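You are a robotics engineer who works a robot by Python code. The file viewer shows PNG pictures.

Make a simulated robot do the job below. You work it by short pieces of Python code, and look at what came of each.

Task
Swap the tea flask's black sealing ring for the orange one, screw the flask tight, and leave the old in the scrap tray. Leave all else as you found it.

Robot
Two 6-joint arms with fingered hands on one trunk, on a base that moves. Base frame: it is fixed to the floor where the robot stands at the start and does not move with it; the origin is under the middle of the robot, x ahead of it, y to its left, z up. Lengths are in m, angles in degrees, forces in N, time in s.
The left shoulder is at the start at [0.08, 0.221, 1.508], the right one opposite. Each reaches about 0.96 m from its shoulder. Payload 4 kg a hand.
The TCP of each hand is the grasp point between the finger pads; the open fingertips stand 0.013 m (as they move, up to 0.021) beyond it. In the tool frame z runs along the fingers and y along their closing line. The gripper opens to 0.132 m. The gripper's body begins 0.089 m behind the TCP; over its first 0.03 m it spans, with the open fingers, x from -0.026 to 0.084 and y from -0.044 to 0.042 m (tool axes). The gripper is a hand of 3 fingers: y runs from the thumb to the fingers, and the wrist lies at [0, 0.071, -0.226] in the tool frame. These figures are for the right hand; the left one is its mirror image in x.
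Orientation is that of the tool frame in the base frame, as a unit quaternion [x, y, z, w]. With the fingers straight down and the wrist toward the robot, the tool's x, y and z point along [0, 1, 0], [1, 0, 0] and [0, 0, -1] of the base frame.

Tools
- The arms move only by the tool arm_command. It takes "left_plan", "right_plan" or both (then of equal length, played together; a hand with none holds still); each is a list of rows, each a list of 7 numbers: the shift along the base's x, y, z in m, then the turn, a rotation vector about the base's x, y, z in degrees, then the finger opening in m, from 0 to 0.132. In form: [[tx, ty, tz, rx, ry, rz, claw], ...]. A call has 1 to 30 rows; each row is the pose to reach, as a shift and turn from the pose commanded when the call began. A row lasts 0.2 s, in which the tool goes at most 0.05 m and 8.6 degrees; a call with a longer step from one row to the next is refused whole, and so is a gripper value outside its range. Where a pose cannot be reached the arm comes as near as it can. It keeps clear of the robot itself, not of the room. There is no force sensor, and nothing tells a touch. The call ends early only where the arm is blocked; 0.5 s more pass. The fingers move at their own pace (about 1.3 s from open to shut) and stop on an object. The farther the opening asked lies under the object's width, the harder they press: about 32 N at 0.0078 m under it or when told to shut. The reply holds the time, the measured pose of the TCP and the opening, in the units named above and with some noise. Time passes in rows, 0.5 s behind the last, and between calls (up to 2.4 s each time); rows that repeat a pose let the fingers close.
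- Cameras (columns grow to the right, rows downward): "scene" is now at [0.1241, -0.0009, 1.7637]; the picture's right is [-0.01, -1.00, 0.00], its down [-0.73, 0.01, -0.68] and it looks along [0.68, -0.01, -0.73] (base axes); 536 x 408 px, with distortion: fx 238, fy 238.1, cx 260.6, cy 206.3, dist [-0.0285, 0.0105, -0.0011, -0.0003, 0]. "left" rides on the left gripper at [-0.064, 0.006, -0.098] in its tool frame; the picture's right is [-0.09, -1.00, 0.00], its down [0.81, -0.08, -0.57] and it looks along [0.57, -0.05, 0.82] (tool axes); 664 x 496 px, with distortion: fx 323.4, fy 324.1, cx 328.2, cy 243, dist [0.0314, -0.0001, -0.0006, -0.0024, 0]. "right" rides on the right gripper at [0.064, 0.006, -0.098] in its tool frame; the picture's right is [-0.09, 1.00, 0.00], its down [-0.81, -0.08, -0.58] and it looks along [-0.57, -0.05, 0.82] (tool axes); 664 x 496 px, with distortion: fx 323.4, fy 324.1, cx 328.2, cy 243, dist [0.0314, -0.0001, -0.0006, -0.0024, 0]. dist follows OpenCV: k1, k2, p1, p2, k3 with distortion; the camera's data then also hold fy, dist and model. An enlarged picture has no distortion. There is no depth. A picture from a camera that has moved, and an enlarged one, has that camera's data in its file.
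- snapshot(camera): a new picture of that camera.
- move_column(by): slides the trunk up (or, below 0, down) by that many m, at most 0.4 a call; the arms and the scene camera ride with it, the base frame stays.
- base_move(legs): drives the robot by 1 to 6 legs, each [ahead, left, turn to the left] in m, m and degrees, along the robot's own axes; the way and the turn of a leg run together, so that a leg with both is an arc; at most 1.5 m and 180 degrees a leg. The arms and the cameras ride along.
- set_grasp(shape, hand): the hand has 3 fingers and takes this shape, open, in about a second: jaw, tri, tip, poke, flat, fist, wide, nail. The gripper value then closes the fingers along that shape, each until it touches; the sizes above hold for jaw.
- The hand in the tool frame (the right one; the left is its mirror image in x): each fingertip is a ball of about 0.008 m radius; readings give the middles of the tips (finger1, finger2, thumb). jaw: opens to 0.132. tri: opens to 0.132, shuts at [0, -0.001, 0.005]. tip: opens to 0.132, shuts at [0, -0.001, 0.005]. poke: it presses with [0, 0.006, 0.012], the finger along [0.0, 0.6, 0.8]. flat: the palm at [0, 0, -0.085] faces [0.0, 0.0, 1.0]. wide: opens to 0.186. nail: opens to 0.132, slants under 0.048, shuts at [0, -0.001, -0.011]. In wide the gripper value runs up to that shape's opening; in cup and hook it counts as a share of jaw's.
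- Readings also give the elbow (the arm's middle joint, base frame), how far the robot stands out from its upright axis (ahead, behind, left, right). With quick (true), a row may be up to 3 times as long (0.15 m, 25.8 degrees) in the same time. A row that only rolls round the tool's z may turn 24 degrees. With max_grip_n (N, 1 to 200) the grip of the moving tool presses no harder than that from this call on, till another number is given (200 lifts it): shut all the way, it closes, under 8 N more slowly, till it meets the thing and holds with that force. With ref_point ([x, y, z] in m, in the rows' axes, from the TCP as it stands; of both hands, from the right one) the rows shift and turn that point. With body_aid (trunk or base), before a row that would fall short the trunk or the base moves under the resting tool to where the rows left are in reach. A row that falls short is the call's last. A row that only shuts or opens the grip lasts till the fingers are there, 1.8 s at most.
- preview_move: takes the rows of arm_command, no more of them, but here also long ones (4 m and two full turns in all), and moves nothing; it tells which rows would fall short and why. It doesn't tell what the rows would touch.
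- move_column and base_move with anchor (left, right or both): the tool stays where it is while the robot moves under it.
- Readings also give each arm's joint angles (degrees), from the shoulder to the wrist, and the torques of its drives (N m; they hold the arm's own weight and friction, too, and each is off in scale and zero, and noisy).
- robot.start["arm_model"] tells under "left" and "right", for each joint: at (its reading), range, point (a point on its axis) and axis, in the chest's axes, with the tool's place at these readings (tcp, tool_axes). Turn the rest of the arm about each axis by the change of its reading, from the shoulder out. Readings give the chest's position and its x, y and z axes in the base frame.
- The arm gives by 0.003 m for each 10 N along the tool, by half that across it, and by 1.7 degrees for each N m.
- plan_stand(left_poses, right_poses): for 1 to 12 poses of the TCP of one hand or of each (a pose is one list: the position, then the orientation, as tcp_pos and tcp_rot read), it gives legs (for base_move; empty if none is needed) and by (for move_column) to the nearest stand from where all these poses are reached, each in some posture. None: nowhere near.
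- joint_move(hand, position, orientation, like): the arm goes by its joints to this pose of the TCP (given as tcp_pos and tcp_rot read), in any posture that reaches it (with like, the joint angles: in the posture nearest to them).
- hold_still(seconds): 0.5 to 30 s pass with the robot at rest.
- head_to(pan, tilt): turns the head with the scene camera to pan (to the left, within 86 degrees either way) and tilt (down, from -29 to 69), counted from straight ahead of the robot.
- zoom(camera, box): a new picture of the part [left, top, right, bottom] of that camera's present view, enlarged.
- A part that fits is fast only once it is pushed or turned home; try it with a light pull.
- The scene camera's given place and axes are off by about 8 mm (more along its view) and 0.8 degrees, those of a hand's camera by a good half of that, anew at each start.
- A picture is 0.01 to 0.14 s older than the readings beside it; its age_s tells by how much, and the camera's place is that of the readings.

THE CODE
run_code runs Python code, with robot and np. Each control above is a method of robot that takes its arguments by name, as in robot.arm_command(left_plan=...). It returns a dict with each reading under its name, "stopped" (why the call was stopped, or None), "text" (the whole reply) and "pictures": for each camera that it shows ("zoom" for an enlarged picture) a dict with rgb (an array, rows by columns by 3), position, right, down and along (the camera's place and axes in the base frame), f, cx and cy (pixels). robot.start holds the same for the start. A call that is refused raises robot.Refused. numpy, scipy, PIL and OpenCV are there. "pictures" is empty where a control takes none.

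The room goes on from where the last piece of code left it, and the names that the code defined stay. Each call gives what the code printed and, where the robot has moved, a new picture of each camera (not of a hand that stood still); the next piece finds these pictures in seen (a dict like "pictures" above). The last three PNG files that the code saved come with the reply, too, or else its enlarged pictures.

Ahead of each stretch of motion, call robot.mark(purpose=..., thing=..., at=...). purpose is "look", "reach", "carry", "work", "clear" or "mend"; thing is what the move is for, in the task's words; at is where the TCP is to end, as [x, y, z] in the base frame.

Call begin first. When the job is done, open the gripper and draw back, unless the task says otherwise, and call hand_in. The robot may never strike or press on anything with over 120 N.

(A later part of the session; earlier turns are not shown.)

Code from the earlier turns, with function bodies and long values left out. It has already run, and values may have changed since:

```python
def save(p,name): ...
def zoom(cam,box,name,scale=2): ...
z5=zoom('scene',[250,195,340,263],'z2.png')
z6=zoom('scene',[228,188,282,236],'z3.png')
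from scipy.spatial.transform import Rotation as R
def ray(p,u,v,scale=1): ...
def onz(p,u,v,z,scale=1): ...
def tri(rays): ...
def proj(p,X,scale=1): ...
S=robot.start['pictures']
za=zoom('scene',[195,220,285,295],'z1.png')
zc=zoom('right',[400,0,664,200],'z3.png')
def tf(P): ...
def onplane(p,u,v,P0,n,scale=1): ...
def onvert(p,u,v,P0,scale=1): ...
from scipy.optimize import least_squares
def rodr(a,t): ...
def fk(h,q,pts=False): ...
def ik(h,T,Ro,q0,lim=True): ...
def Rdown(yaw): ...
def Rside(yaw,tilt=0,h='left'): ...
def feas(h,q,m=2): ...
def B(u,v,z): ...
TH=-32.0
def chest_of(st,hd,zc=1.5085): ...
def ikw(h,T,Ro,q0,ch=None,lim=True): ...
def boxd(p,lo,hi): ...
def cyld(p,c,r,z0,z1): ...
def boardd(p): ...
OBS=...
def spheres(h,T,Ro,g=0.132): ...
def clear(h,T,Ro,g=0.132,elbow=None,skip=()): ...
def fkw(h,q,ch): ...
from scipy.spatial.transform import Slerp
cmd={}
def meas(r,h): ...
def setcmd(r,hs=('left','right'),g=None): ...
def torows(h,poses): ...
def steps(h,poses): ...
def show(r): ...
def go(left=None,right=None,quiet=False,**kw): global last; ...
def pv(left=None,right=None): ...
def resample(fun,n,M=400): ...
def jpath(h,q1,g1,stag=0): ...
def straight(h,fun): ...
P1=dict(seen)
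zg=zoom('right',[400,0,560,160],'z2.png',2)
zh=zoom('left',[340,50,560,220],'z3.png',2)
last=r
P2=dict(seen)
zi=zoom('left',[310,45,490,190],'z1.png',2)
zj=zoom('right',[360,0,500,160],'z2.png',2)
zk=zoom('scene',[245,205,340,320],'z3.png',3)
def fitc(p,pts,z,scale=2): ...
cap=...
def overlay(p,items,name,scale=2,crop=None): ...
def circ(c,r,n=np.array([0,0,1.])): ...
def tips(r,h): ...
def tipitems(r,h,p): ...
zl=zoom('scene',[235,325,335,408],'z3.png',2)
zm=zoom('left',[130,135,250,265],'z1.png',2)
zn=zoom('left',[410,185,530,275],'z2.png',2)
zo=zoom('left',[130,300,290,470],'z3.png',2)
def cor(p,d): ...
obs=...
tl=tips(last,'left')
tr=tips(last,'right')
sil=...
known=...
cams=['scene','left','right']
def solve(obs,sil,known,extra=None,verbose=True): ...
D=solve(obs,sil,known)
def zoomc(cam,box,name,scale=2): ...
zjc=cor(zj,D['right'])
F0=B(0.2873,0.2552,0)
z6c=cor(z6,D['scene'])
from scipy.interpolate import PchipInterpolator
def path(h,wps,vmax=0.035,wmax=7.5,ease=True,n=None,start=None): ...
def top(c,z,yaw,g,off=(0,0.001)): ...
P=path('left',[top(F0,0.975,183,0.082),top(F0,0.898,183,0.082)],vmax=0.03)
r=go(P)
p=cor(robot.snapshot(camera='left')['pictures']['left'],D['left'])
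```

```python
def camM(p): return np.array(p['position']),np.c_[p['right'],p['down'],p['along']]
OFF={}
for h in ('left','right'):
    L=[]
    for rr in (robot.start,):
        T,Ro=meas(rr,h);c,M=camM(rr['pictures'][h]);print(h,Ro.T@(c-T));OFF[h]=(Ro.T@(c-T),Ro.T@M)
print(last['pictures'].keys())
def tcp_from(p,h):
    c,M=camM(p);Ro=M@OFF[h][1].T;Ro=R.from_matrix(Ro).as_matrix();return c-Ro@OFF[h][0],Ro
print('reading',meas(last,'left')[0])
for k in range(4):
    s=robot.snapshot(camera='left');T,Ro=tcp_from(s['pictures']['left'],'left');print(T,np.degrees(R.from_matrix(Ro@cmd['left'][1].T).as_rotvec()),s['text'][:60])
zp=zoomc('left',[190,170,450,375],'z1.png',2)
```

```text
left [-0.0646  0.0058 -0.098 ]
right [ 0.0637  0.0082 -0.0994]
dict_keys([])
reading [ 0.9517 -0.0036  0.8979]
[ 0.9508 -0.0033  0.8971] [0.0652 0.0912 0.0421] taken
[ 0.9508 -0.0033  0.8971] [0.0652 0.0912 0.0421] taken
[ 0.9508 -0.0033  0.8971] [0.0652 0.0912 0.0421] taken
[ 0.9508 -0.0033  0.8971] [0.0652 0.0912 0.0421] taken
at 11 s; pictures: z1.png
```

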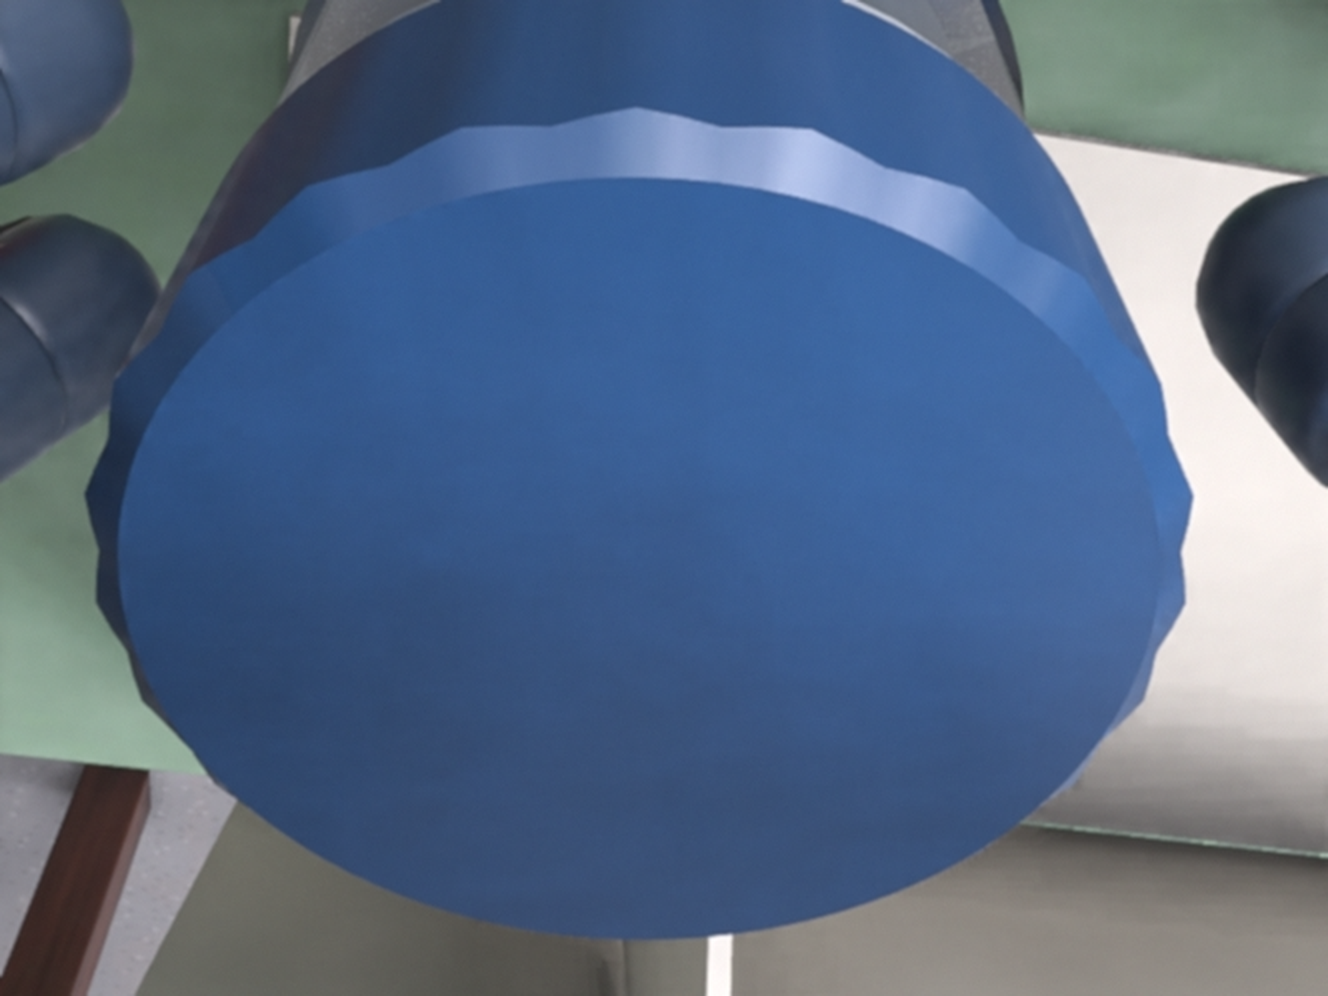

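```python
LOG={'left':[],'right':[]}
def addlog(h,pos,rot,p): LOG[h].append((np.array(pos),R.from_quat(rot).as_matrix())+camM(p))
for h in ('left','right'): addlog(h,robot.start[h+'_tcp_pos'],robot.start[h+'_tcp_rot'],S[h])
addlog('left',[0.6555,0.095,1.0503],[-0.344,0.939,0,-0.002],P1['left']);addlog('right',[0.3217,-0.0098,0.8529],[0.708,0.189,0.657,-0.175],P1['right'])
addlog('left',[0.9062,0.0303,1.0505],[-0.482,0.876,-0.001,-0.002],P2['left']);addlog('right',[0.6193,-0.1729,0.8541],[0.669,0.294,0.624,-0.275],P2['right'])
def snap(h): return robot.snapshot(camera=h)['pictures'][h]
def logall(r):
    for h in ('left','right'): addlog(h,r[h+'_tcp_pos'],r[h+'_tcp_rot'],snap(h))
logall(last)
for h in ('left','right'):
    for T,Ro,c,M in LOG[h]: print(h,Ro.T@(c-T),R.from_matrix(Ro.T@M).as_rotvec(degrees=True))
    OFF[h]=(np.array([-0.064 if h=='left' else 0.064,0.006,-0.098]),R.from_matrix([Ro.T@M for T,Ro,c,M in LOG[h]]).mean().as_matrix())
print('P2 tcp',tcp_from(P2['left'],'left')[0],'now',tcp_from(zoom('left',[190,170,450,375],'z1.png',1),'left')[0],'cmd',cmd['left'][0])
cap2=[(120,540),(150,420),(240,308),(400,215),(630,177),(860,217),(1020,310),(1120,420),(1158,555),(1130,690),(1030,820),(860,907),(650,939),(440,910),(260,820),(150,680)]
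T,Ro=tcp_from(snap('left'),'left')
for z in (0.932,0.9335,0.935,0.9365):
    c,r_,e=fitc(zp,cap2,z);c1,r1,e1=fitc(cor(zi,D['left']),cap,z);print(z,tf(c),round(r_,5),round(e,5),'tool',Ro.T@(c-T),'| far',tf(c1),round(r1,5))
```

```text
left [-0.0646  0.0058 -0.098 ] [-26.4396  29.1475 -91.922 ]
left [-0.064   0.0057 -0.0974] [-26.5265  29.0617 -91.7892]
left [-0.0643  0.0064 -0.0983] [-26.5961  29.1578 -92.038 ]
left [-0.0645  0.0066 -0.0971] [-26.6156  29.1151 -92.0744]
right [ 0.0637  0.0082 -0.0994] [-26.447  -29.0566  91.9662]
right [ 0.064   0.0065 -0.0999] [-26.5017 -29.0302  92.0294]
right [ 0.0629  0.0053 -0.0962] [-26.5811 -29.1322  91.9306]
right [ 0.0627  0.0063 -0.0977] [-26.5523 -29.1342  92.0732]
P2 tcp [0.9061 0.0307 1.0508] now [ 0.9514 -0.0029  0.897 ] cmd [ 0.9508 -0.0001  0.898 ]
0.932 [0.2893 0.2519 0.932 ] 0.02868 0.00026 tool [ 0.0011  0.0011 -0.035 ] | far [0.2881 0.2537 0.932 ] 0.02783
0.9335 [0.2891 0.2534 0.9335] 0.028 0.00026 tool [-0.0003  0.0011 -0.0365] | far [0.2877 0.2542 0.9335] 0.02763
0.935 [0.289  0.2549 0.935 ] 0.02733 0.00025 tool [-0.0018  0.0012 -0.038 ] | far [0.2873 0.2546 0.935 ] 0.02744
0.9365 [0.2888 0.2564 0.9365] 0.02665 0.00024 tool [-0.0033  0.0013 -0.0395] | far [0.2869 0.2551 0.9365] 0.02725
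at 11 s; pictures: z1.png
```

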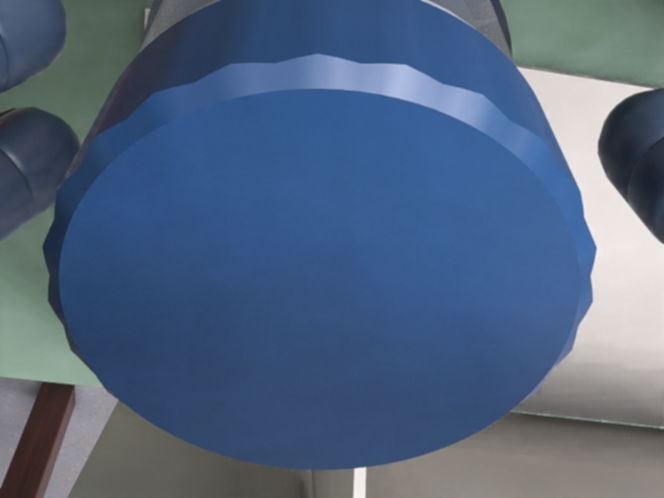

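```python
F0=B(0.289,0.2546,0)
def state(h):
    return tcp_from(snap(h),h)
T,Ro=state('left')
p0,R0,_=cmd['left'];d=Ro@np.array([-0.0015,0.0002,0])
r=go([(p0+d,R0,0.072),(p0+d,R0,0.072),(p0+d,R0,0.04)]);logall(r)
print(r['left_fingertips'],r['left_gripper_width'])
T,Ro=state('left');print('state',tf(T),(T-cmd['left'][0])*1000,'axis in tool',Ro.T@(F0+[0,0,0.9347]-T))
p=cor(snap('left'),D['left'])
overlay(p,[(circ([F0[0],F0[1],0.9347],0.0275),(255,255,0)),(circ([F0[0],F0[1],0.759],0.029),(0,255,0))]+tipitems(r,'left',p),'z1.png')
zq=zoomc('right',[360,0,500,160],'z2.png',2)
```

```text
left uvz [0.2896 0.256  0.8972] err mm [ 0.9 -1.4 -0.8] deg [ 0.2   0.12 -0.07] w 0.05 q [-12.  34.   0.  47.  29. -50. 132.] tq [-1.28 20.64 -2.12  9.4   0.39  0.57  0.09]
right uvz [ 0.0988 -0.066   0.8538] err mm [ 0.6  0.8 -0.3] deg [0. 0. 0.] w 0.0941 q [-25. -23.   0.  65. 125. -59. -54.] tq [-0.7  -2.02 -1.47  6.42  0.34 -0.94 -0.22]
t 12.3 chest [0.3146, -0.2582, 1.5075] stopped None
[[-0.0118, 0.035, 0.0056], [0.0111, 0.0335, 0.0047], [0.0002, -0.0303, 0.0025]] 0.05
state [0.2903 0.2551 0.8968] [ 1.0655 -2.563  -1.1773] axis in tool [ 0.0004  0.0014 -0.0379]
at 12 s; pictures: scene, left, z1.png, z2.png
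```

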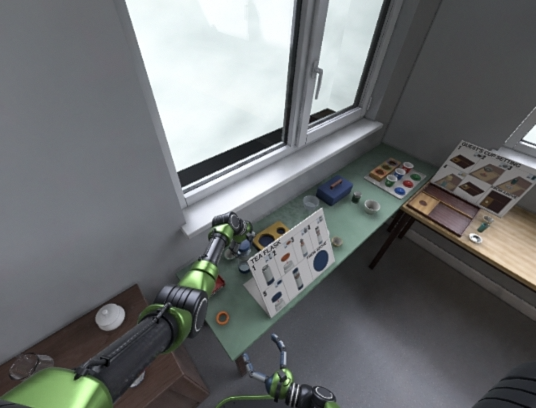

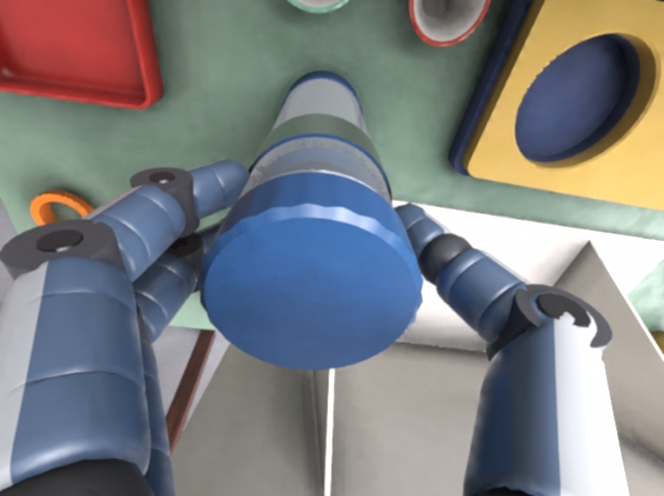

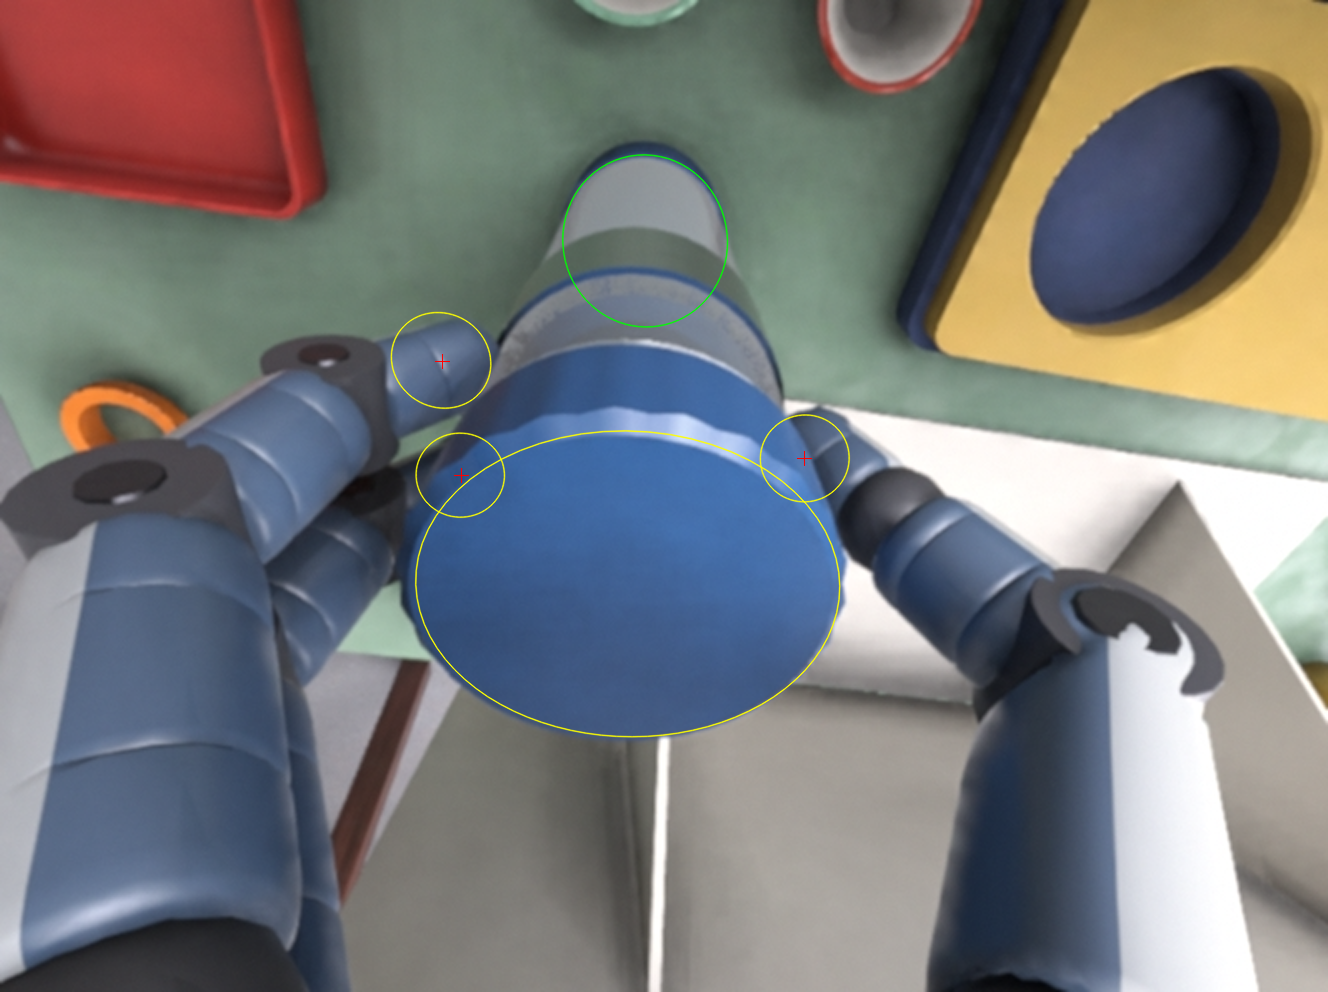

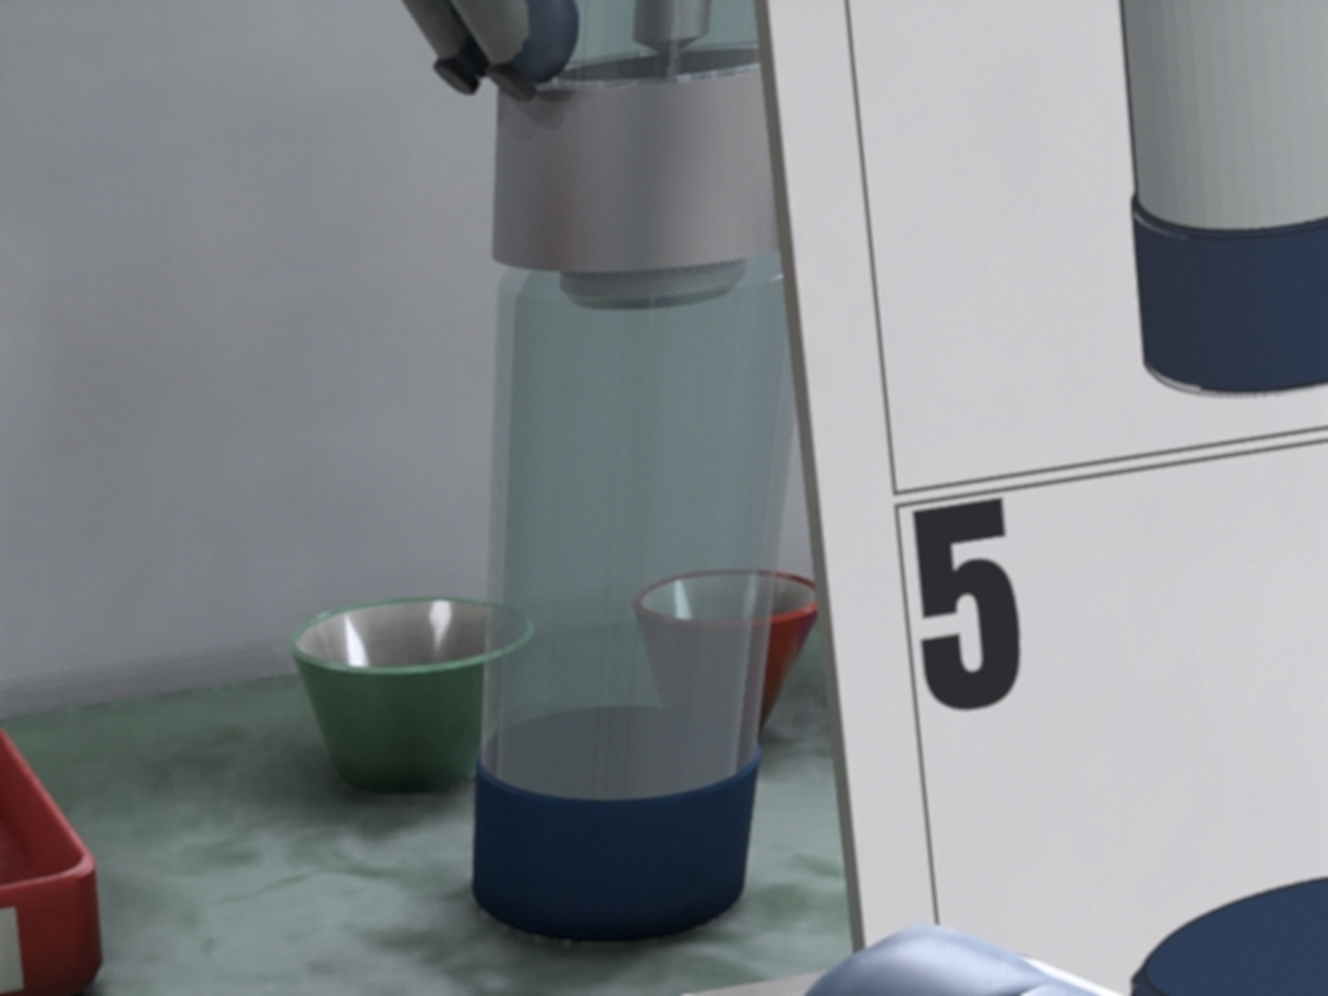

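```python
T_pick,R_pick=state('left'); cmd_pick=[x.copy() if hasattr(x,'copy') else x for x in cmd['left']]
ax_tool=np.array([0.0004,0.0021,0])
P2l=cor(P2['left'],D['left'])
print('tray',[tf(onz(P2l,u,v,0.756,2)) for u,v in [(333,162),(535,175),(292,0),(533,0)]])
zac=cor(za,D['scene']);print('tray',[tf(onz(zac,u,v,0.756,2)) for u,v in [(277,268),(408,110),(586,195),(462,360)]])
print('table edges',tf(onz(P2l,237,0,0.729,2)),tf(onz(P2l,300,310,0.729,2)),tf(onz(P2l,450,510,0.729,2)),tf(onz(P2l,605,518,0.729,2)))
def boardd(p):
    a=np.array([0.002,0.731]);b=np.array([0.154,0.996]);q=p[1:];t=np.clip((q-a)@(b-a)/((b-a)@(b-a)),0,1)
    return np.hypot(np.linalg.norm(q-a-t*(b-a)),max(0.221-p[0],p[0]-0.64,0))
OBS.update(board=boardd,table=lambda p:boxd(p,[0.01,-0.015,0.70],[1.3,0.45,0.729]),tray=lambda p:boxd(p,[0.055,0.24,0.72],[0.175,0.36,0.757]),cab=lambda p:boxd(p,[-1.2,0.055,0],[-0.13,0.47,0.80]))
del OBS['flask']
def spheres(h,T,Ro,g=0.132):
    s=1 if h=='right' else -1;w=g/2+0.008;k=0.036+0.33*g
    L=[((0.012,w,0.005),0.009),((-0.012,w,0.005),0.009),((0,-w,0.004),0.009),((0.012,k,-0.05),0.012),((-0.012,k,-0.05),0.012),((0,-k,-0.05),0.013),
       ((0,0.03,-0.095),0.025),((0,-0.03,-0.095),0.018),((0,0,-0.135),0.048),((0.072*s,0.006,-0.112),0.024),((0,0.035,-0.183),0.045),((0,0.071,-0.226),0.062)]
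    return [(T+Ro@np.array(c),r) for c,r in L]
W=B(0.12,0.04,0);zg_=cmd['left'][0][2]
bias=T_pick-cmd['left'][0];print('bias',bias)
def topc(c,z,yaw,g,off=None):
    p,Ro,g=top(c,z,yaw,g,ax_tool[:2] if off is None else off);return (p,Ro,g)
c0=cmd['left']
wps=[(c0[0]+[0,0,0.025],c0[1],0.04),topc(B(0.19,0.245,0),zg_+0.04,180,0.04),topc(B(0.125,0.17,0),zg_+0.038,155,0.04),topc(W,zg_+0.022,97,0.04),topc(W,zg_+0.006,88,0.04)]
P=path('left',wps,vmax=0.03,wmax=7)
q=np.array(last['left_joint angles'])
for p in P:
    q,e=ikw('left',p[0],p[1],q);print(tf(p[0]),clear('left',*p),round(boardd(tf(p[0]+[0,0,0.035]))-0.03,3),q.round(0),round(e,4))
print(len(P),steps('left',P))
Rr=Rside(80+TH,4,'right');print(ikw('right',W+[0,0,0.825],Rr,last['right_joint angles']))
r=robot.preview_move(left_plan=torows('left',P));print(r['text'])
```

```text
tray [array([0.0635, 0.2418, 0.756 ]), array([0.1717, 0.2461, 0.756 ]), array([0.0594, 0.3101, 0.756 ]), array([0.173 , 0.3219, 0.756 ])]
tray [array([0.059 , 0.3491, 0.756 ]), array([0.1655, 0.3516, 0.756 ]), array([0.1682, 0.2489, 0.756 ]), array([0.0629, 0.2467, 0.756 ])]
table edges [0.0204 0.3063 0.729 ] [0.0125 0.1449 0.729 ] [ 0.0934 -0.0143  0.729 ] [ 0.2189 -0.0121  0.729 ]
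bias [ 0.0011 -0.0026 -0.0012]
[0.288  0.2567 0.9187] (np.float64(0.07), 'board', 8) 0.081 [-11.  33.   0.  51.  28. -53. 134.] 0.0
[0.2853 0.2569 0.9263] (np.float64(0.074), 'board', 8) 0.079 [-11.  33.   0.  53.  27. -55. 135.] 0.0
[0.2707 0.2572 0.931 ] (np.float64(0.077), 'board', 8) 0.077 [-10.  30.   0.  58.  27. -58. 134.] 0.0
[0.2465 0.2567 0.9346] (np.float64(0.078), 'board', 8) 0.076 [ -9.  26.   0.  65.  28. -62. 134.] 0.0
[0.2179 0.2537 0.9371] (np.float64(0.077), 'board', 8) 0.073 [ -7.  22.   0.  72.  28. -65. 132.] 0.0
[0.1931 0.246  0.938 ] (np.float64(0.075), 'board', 8) 0.069 [ -5.  18.   0.  78.  29. -68. 132.] 0.0
[0.174  0.2312 0.9379] (np.float64(0.06), 'board', 5) 0.063 [ -4.  15.   0.  82.  31. -72. 126.] 0.0
[0.1548 0.2109 0.9374] (np.float64(0.038), 'board', 5) 0.06 [ -4.  12.   0.  87.  34. -77. 121.] 0.0
[0.1381 0.1888 0.9368] (np.float64(0.029), 'board', 5) 0.063 [ -4.   9.   0.  91.  36. -81. 116.] 0.0
[0.1272 0.1697 0.936 ] (np.float64(0.036), 'board', 5) 0.067 [ -4.   6.   0.  93.  37. -85. 112.] 0.0
[0.1216 0.1526 0.9352] (np.float64(0.047), 'board', 5) 0.07 [ -5.   5.   0.  95.  39. -89. 107.] 0.0
[0.1183 0.1333 0.9343] (np.float64(0.062), 'board', 5) 0.073 [ -6.   4.   0.  96.  40. -93. 103.] 0.0
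[0.1169 0.1133 0.9332] (np.float64(0.053), 'board', 9) 0.076 [ -8.   3.   0.  97.  40. -96.  99.] 0.0
[0.1167 0.0941 0.9319] (np.float64(0.047), 'board', 9) 0.081 [-10.   2.   0.  98.  41. -98.  96.] 0.0
[0.1174 0.0769 0.9304] (np.float64(0.049), 'board', 9) 0.086 [ -12.    2.    0.   98.   41. -101.   93.] 0.0
[0.1184 0.0625 0.9287] (np.float64(0.057), 'board', 9) 0.091 [ -14.    2.    0.   98.   41. -103.   89.] 0.0
[0.1194 0.0513 0.9267] (np.float64(0.067), 'board', 9) 0.094 [ -16.    2.    0.   97.   41. -105.   86.] 0.0
[0.1202 0.0436 0.9245] (np.float64(0.076), 'board', 9) 0.097 [ -17.    2.    0.   96.   40. -108.   83.] 0.0
[0.1206 0.0392 0.9222] (np.float64(0.082), 'board', 9) 0.098 [ -18.    3.    0.   95.   40. -110.   79.] 0.0
[0.1206 0.0379 0.9196] (np.float64(0.086), 'board', 9) 0.098 [ -18.    4.    0.   94.   39. -112.   76.] 0.0
[0.1204 0.0379 0.9129] (np.float64(0.086), 'board', 1) 0.097 [ -19.    4.    0.   92.   38. -113.   72.] 0.0
[0.1203 0.0379 0.904 ] (np.float64(0.083), 'board', 4) 0.094 [ -19.    5.    0.   90.   37. -114.   67.] 0.0
22 (np.float64(0.028837633721935454), np.float64(6.781924572797402))
(array([-26.4897,  -3.4486,   0.    ,  42.1316, 127.2587, -60.5561, -57.3959]), np.float64(2.4595109780054096e-08))
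every row is in reach
left fingertips at the last pose, as now bent (base frame): [[0.723, -0.073, 0.899], [0.703, -0.061, 0.899], [0.677, -0.121, 0.901]]
at 12 s; pictures: scene
```

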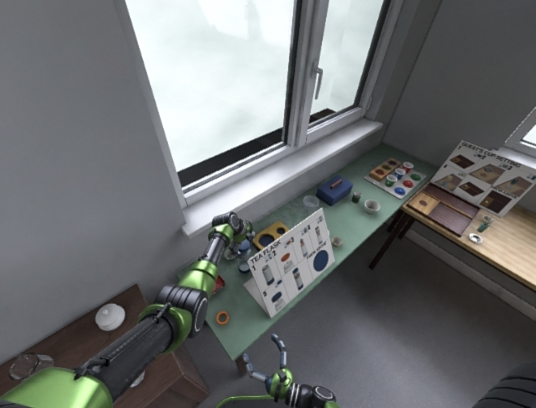

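```python
wps=[(c0[0]+[0,0,0.028],c0[1],0.04),topc(B(0.19,0.245,0),zg_+0.045,180,0.04),topc(B(0.115,0.17,0),zg_+0.04,155,0.04),topc(W,zg_+0.02,100,0.04),topc(W,zg_+0.003,92,0.04)]
P=path('left',wps,vmax=0.03,wmax=7)+[topc(W,zg_-0.0005,92,0.04)]
print(min(clear('left',*p) for p in P),len(P),steps('left',P))
robot.mark(purpose='carry',thing='tea flask',at=list(map(float,P[-1][0])))
r=go(P);logall(r)
T,Ro=state('left');print('state',tf(T),(T-cmd['left'][0])*1000,np.degrees(R.from_matrix(Ro@cmd['left'][1].T).as_rotvec()))
A=T+Ro@ax_tool;print('axis',tf(A))
p=cor(snap('left'),D['left'])
overlay(p,[(circ([A[0],A[1],0.9347],0.0275),(255,255,0)),(circ([A[0],A[1],0.759],0.029),(0,255,0))],'z1.png')
p=cor(snap('right'),D['right'])
overlay(p,[(circ([A[0],A[1],z],r_),(255,255,0)) for z,r_ in [(0.8805,0.030),(0.853,0.030),(0.759,0.029),(0.7295,0.029)]],'z2.png')
```

```text
(np.float64(0.037), 'board', 5) 22 (np.float64(0.031657511116249024), np.float64(6.928186660150256))
left uvz [0.1253 0.0423 0.919 ] err mm [ 6.4  1.2 21.5] deg [ 1.58 -2.08  0.31] w 0.0469 q [ -20.    4.    0.   94.   36. -112.   72.] tq [ -4.64 -11.68  -1.86  -7.03   0.62  -0.1   -0.02]
right uvz [ 0.0971 -0.0668  0.8538] err mm [-1.3  1.  -0.3] deg [ 0.03 -0.08 -0.03] w 0.0941 q [-25. -23.   0.  65. 125. -59. -54.] tq [-0.51 -1.98 -1.51  6.38  0.16 -0.86 -0.11]
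t 17.3 chest [0.3087, -0.2588, 1.5071] stopped None
state [0.1251 0.0418 0.9192] [ 5.9485  0.8361 21.7123] [ 1.495  -2.1364  0.3999]
axis [0.1246 0.0439 0.9193]
at 17 s; pictures: scene, left, z1.png, z2.png
```

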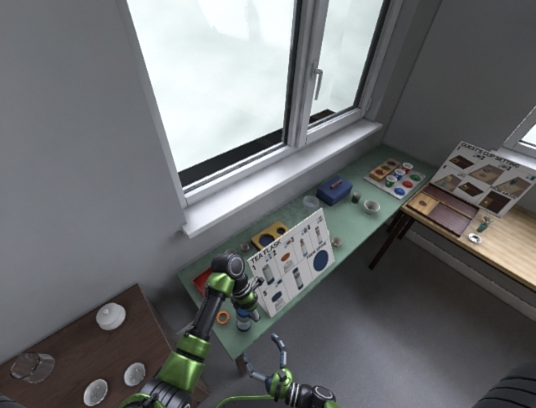

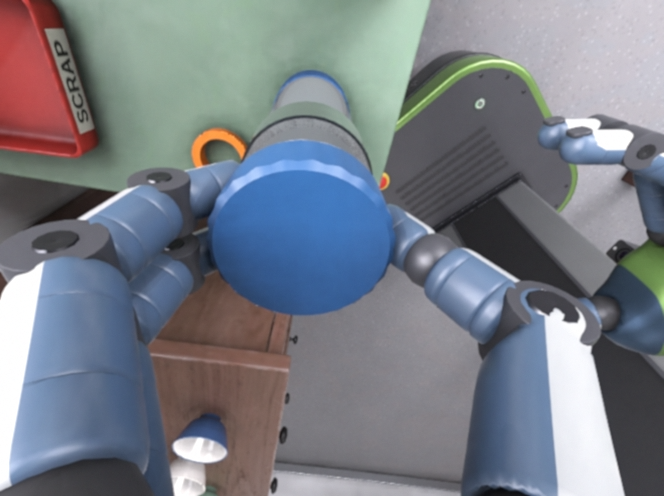

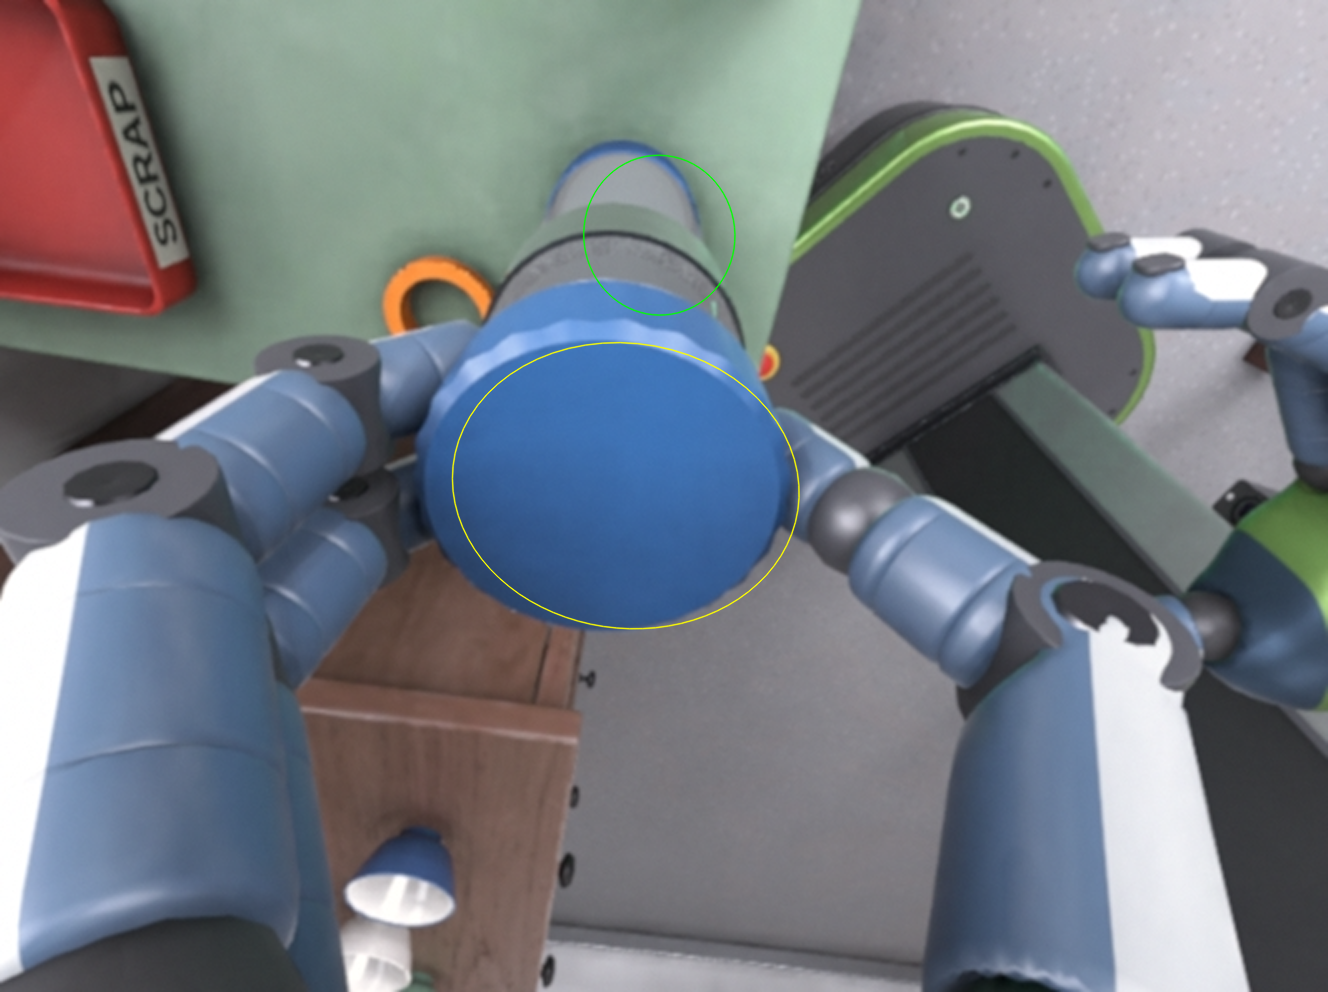

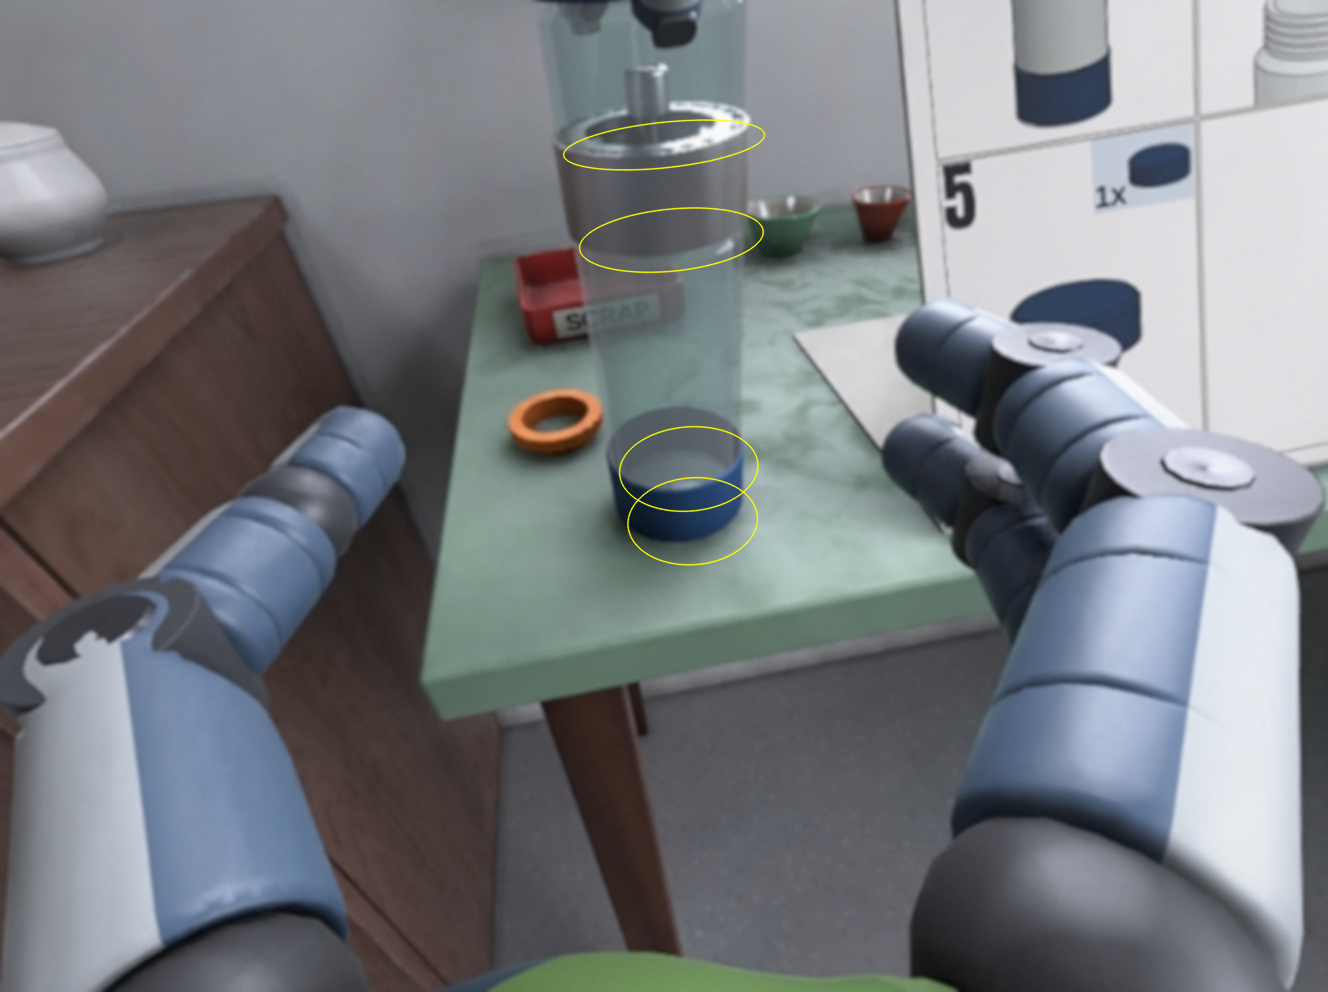

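```python
print(last['text'])
zr=zoomc('right',[240,0,420,135],'z1.png',2)
zs=zoomc('right',[250,160,420,290],'z2.png',2)
zt_=zoomc('scene',[205,270,275,345],'z3.png',2)
```

```text
time: 17.3
left_tcp_pos: [0.6997, -0.0943, 0.919]
left_tcp_rot: [0.256, 0.966, 0.018, 0.014]
left_gripper_width: 0.0469
left_shape: jaw
left_fingertips: [[-0.0122, 0.0337, 0.004], [0.0118, 0.0339, 0.0035], [-0.001, -0.0236, 0.0013]]
left_joint angles: [-19.7, 4.0, 0.0, 94.0, 36.2, -112.3, 71.8]
left_joint torques: [-4.64, -11.68, -1.86, -7.03, 0.62, -0.1, -0.02]
left_elbow: [0.3845, -0.0274, 1.1375]
right_tcp_pos: [0.618, -0.1719, 0.8538]
right_tcp_rot: [0.669, 0.294, 0.625, -0.275]
right_gripper_width: 0.0941
right_shape: jaw
right_fingertips: [[0.0118, 0.0556, 0.0052], [-0.0125, 0.0556, 0.0052], [-0.0005, -0.0578, 0.0034]]
right_joint angles: [-25.0, -23.1, 0.0, 65.0, 124.9, -59.2, -54.2]
right_joint torques: [-0.51, -1.98, -1.51, 6.38, 0.16, -0.86, -0.11]
right_elbow: [0.3764, -0.5242, 1.1468]
left joints allow a turn about the tool's z of: [0.0, -100.0]
trunk travel left (down, up): [-0.76, 0.08]
robot x, y, heading: [0.3084, -0.26, 17.6]
stands out: [0.525, 0.29, 0.313, 0.341]
chest position: [0.3087, -0.2588, 1.5071]
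chest axes: [[0.953, 0.3029, 0.0014], [-0.3029, 0.953, -0.0003], [-0.0014, -0.0002, 1.0]]
head pan, tilt: [-0.6, 46.6]
at 17 s; pictures: z1.png, z2.png, z3.png
```

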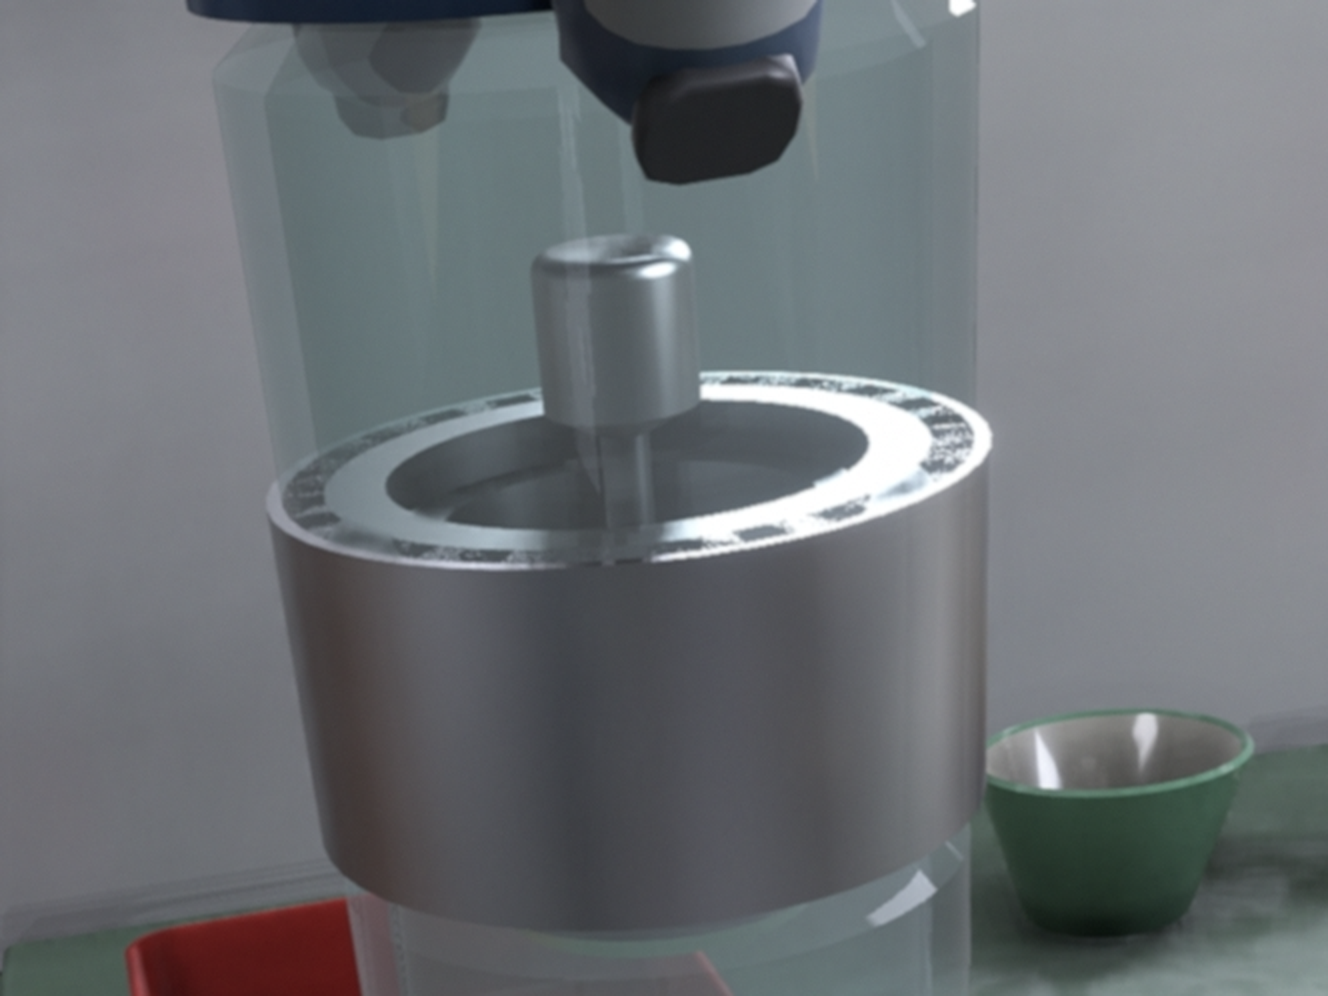

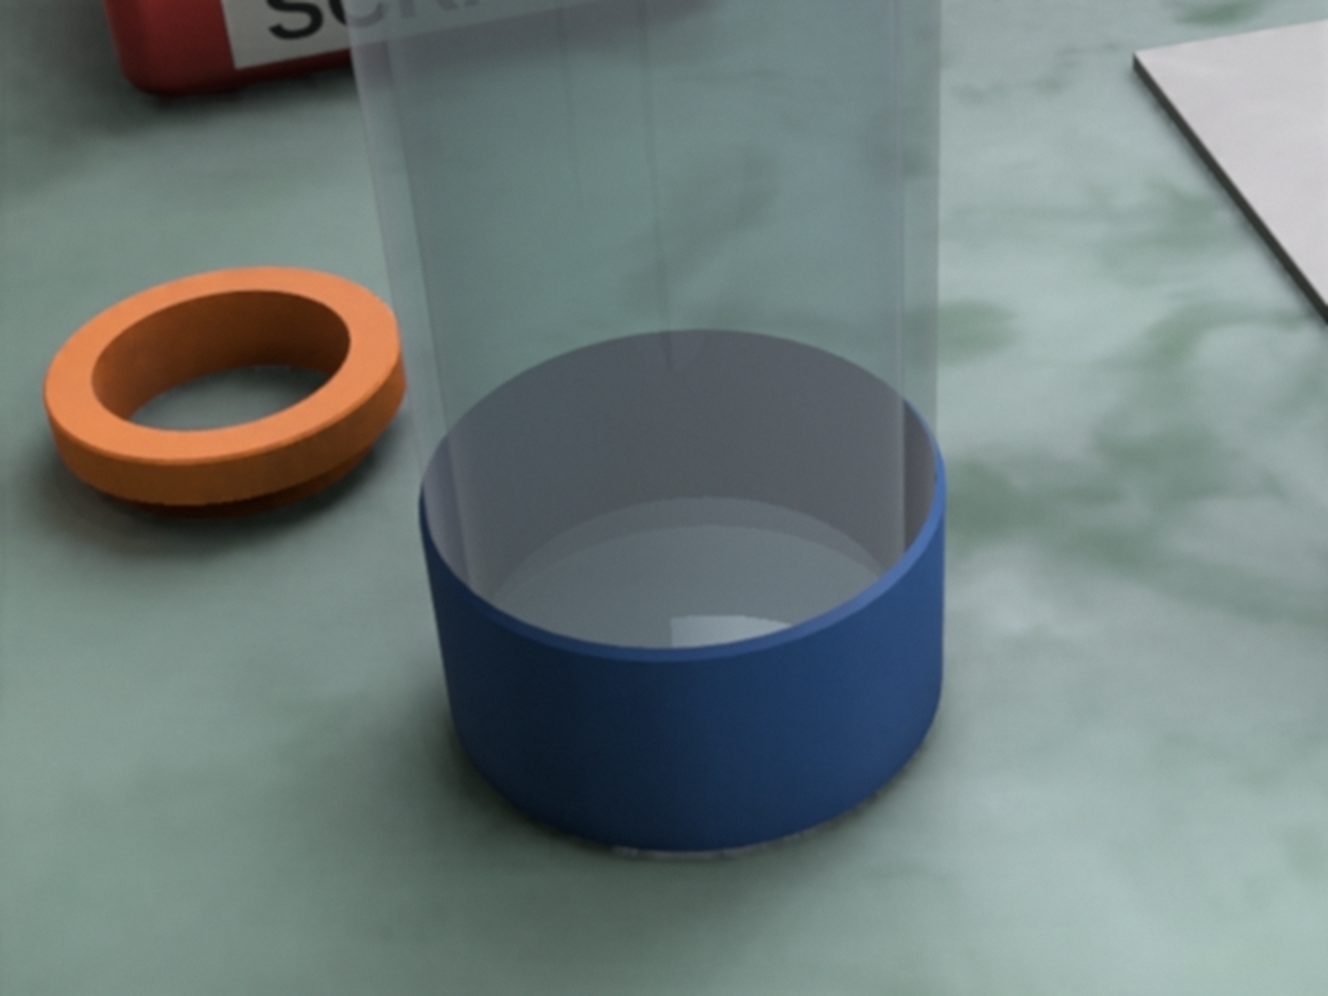

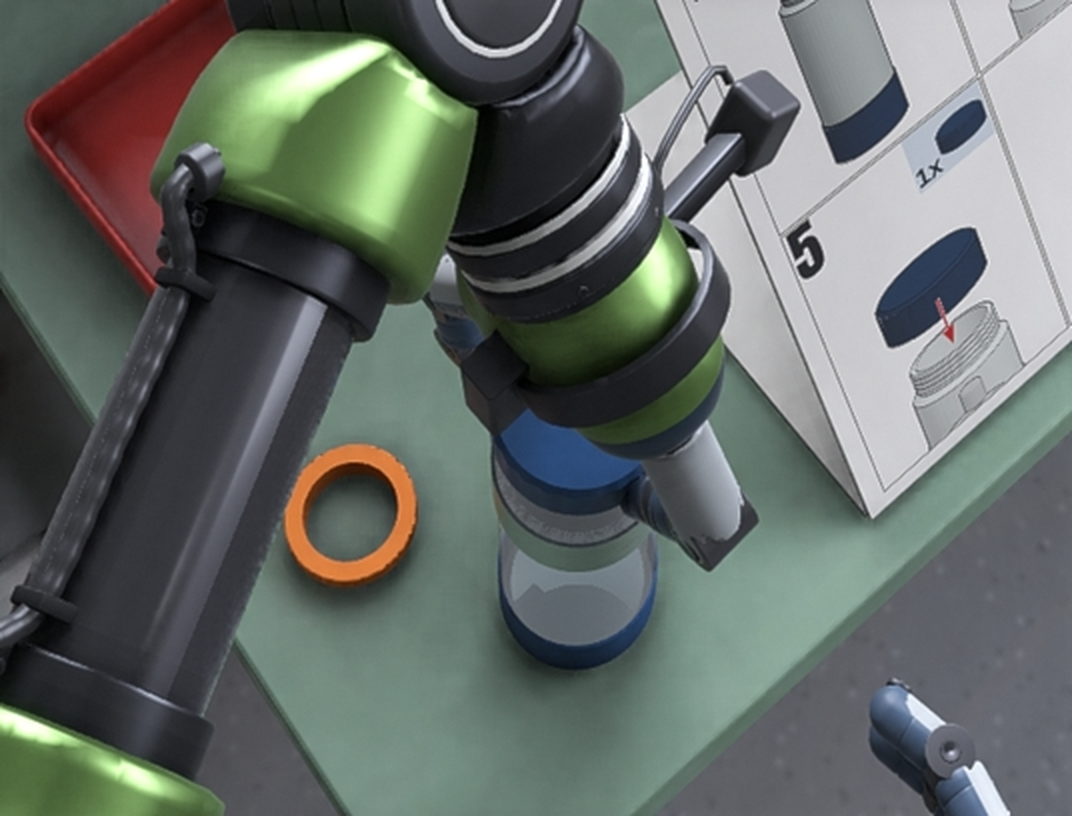

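```python
boot=[(420,510),(440,578),(520,632),(660,661),(800,643),(900,580),(944,480)]
for z in (0.757,0.759,0.761):
    c,r_,e=fitc(zs,boot+[(700,329),(560,362),(840,356)],z);print('boot',tf(c),r_,e)
for z in (0.728,0.730):
    c,r_,e=fitc(zs,[(455,720),(500,790),(600,840),(720,850),(830,820),(910,760),(941,690)],z);print('foot',tf(c),r_,e)
col=[(267,505),(300,545),(420,568),(560,568),(720,549),(860,513),(960,470),(992,435),(950,392),(800,372)]
for z in (0.879,0.8805,0.882,0.884):
    c,r_,e=fitc(zr,col,z);print('collar',tf(c),r_,e)
zu=zoomc('left',[190,140,410,325],'z1.png',2)
for z in (0.741,0.743):
    c,r_,e=fitc(zs,[(46,385),(80,440),(180,465),(300,440),(380,385),(398,330),(350,280),(260,267),(150,285),(80,330)],z);print('ring',tf(c),r_,e)
    c,r_,e=fitc(zs,[(92,385),(120,420),(190,431),(290,407),(345,355),(340,315),(260,290),(170,305),(110,350)],z);print(' inner',tf(c),r_,e)
```

```text
boot [0.123  0.0612 0.757 ] 0.03141723337896972 0.0016308770151588561
boot [0.1225 0.0584 0.759 ] 0.031039966505061727 0.0016112929904940378
boot [0.1221 0.0556 0.761 ] 0.03066269963116122 0.0015917089658418065
foot [0.1224 0.0602 0.728 ] 0.02967078026905766 0.00030705619174373547
foot [0.122  0.0578 0.73  ] 0.029367323237615484 0.0003039157835802858
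collar [0.1265 0.0762 0.879 ] 0.03682160164837645 0.0042393666683754605
collar [0.1251 0.0679 0.8805] 0.03558186642113734 0.004096632730554016
collar [0.1238 0.0596 0.882 ] 0.03434213119388664 0.0039538987927447145
collar [0.122  0.0486 0.884 ] 0.03268915089089877 0.0037635868756516477
ring [0.0711 0.1323 0.741 ] 0.024977839133714087 0.0008321854949967615
 inner [0.071  0.1327 0.741 ] 0.01794372453420605 0.0008465611320705689
ring [0.0713 0.129  0.743 ] 0.024704187021589934 0.0008230682403918624
 inner [0.0712 0.1294 0.743 ] 0.017747136747249887 0.0008372863809469333
at 17 s; pictures: z1.png
```

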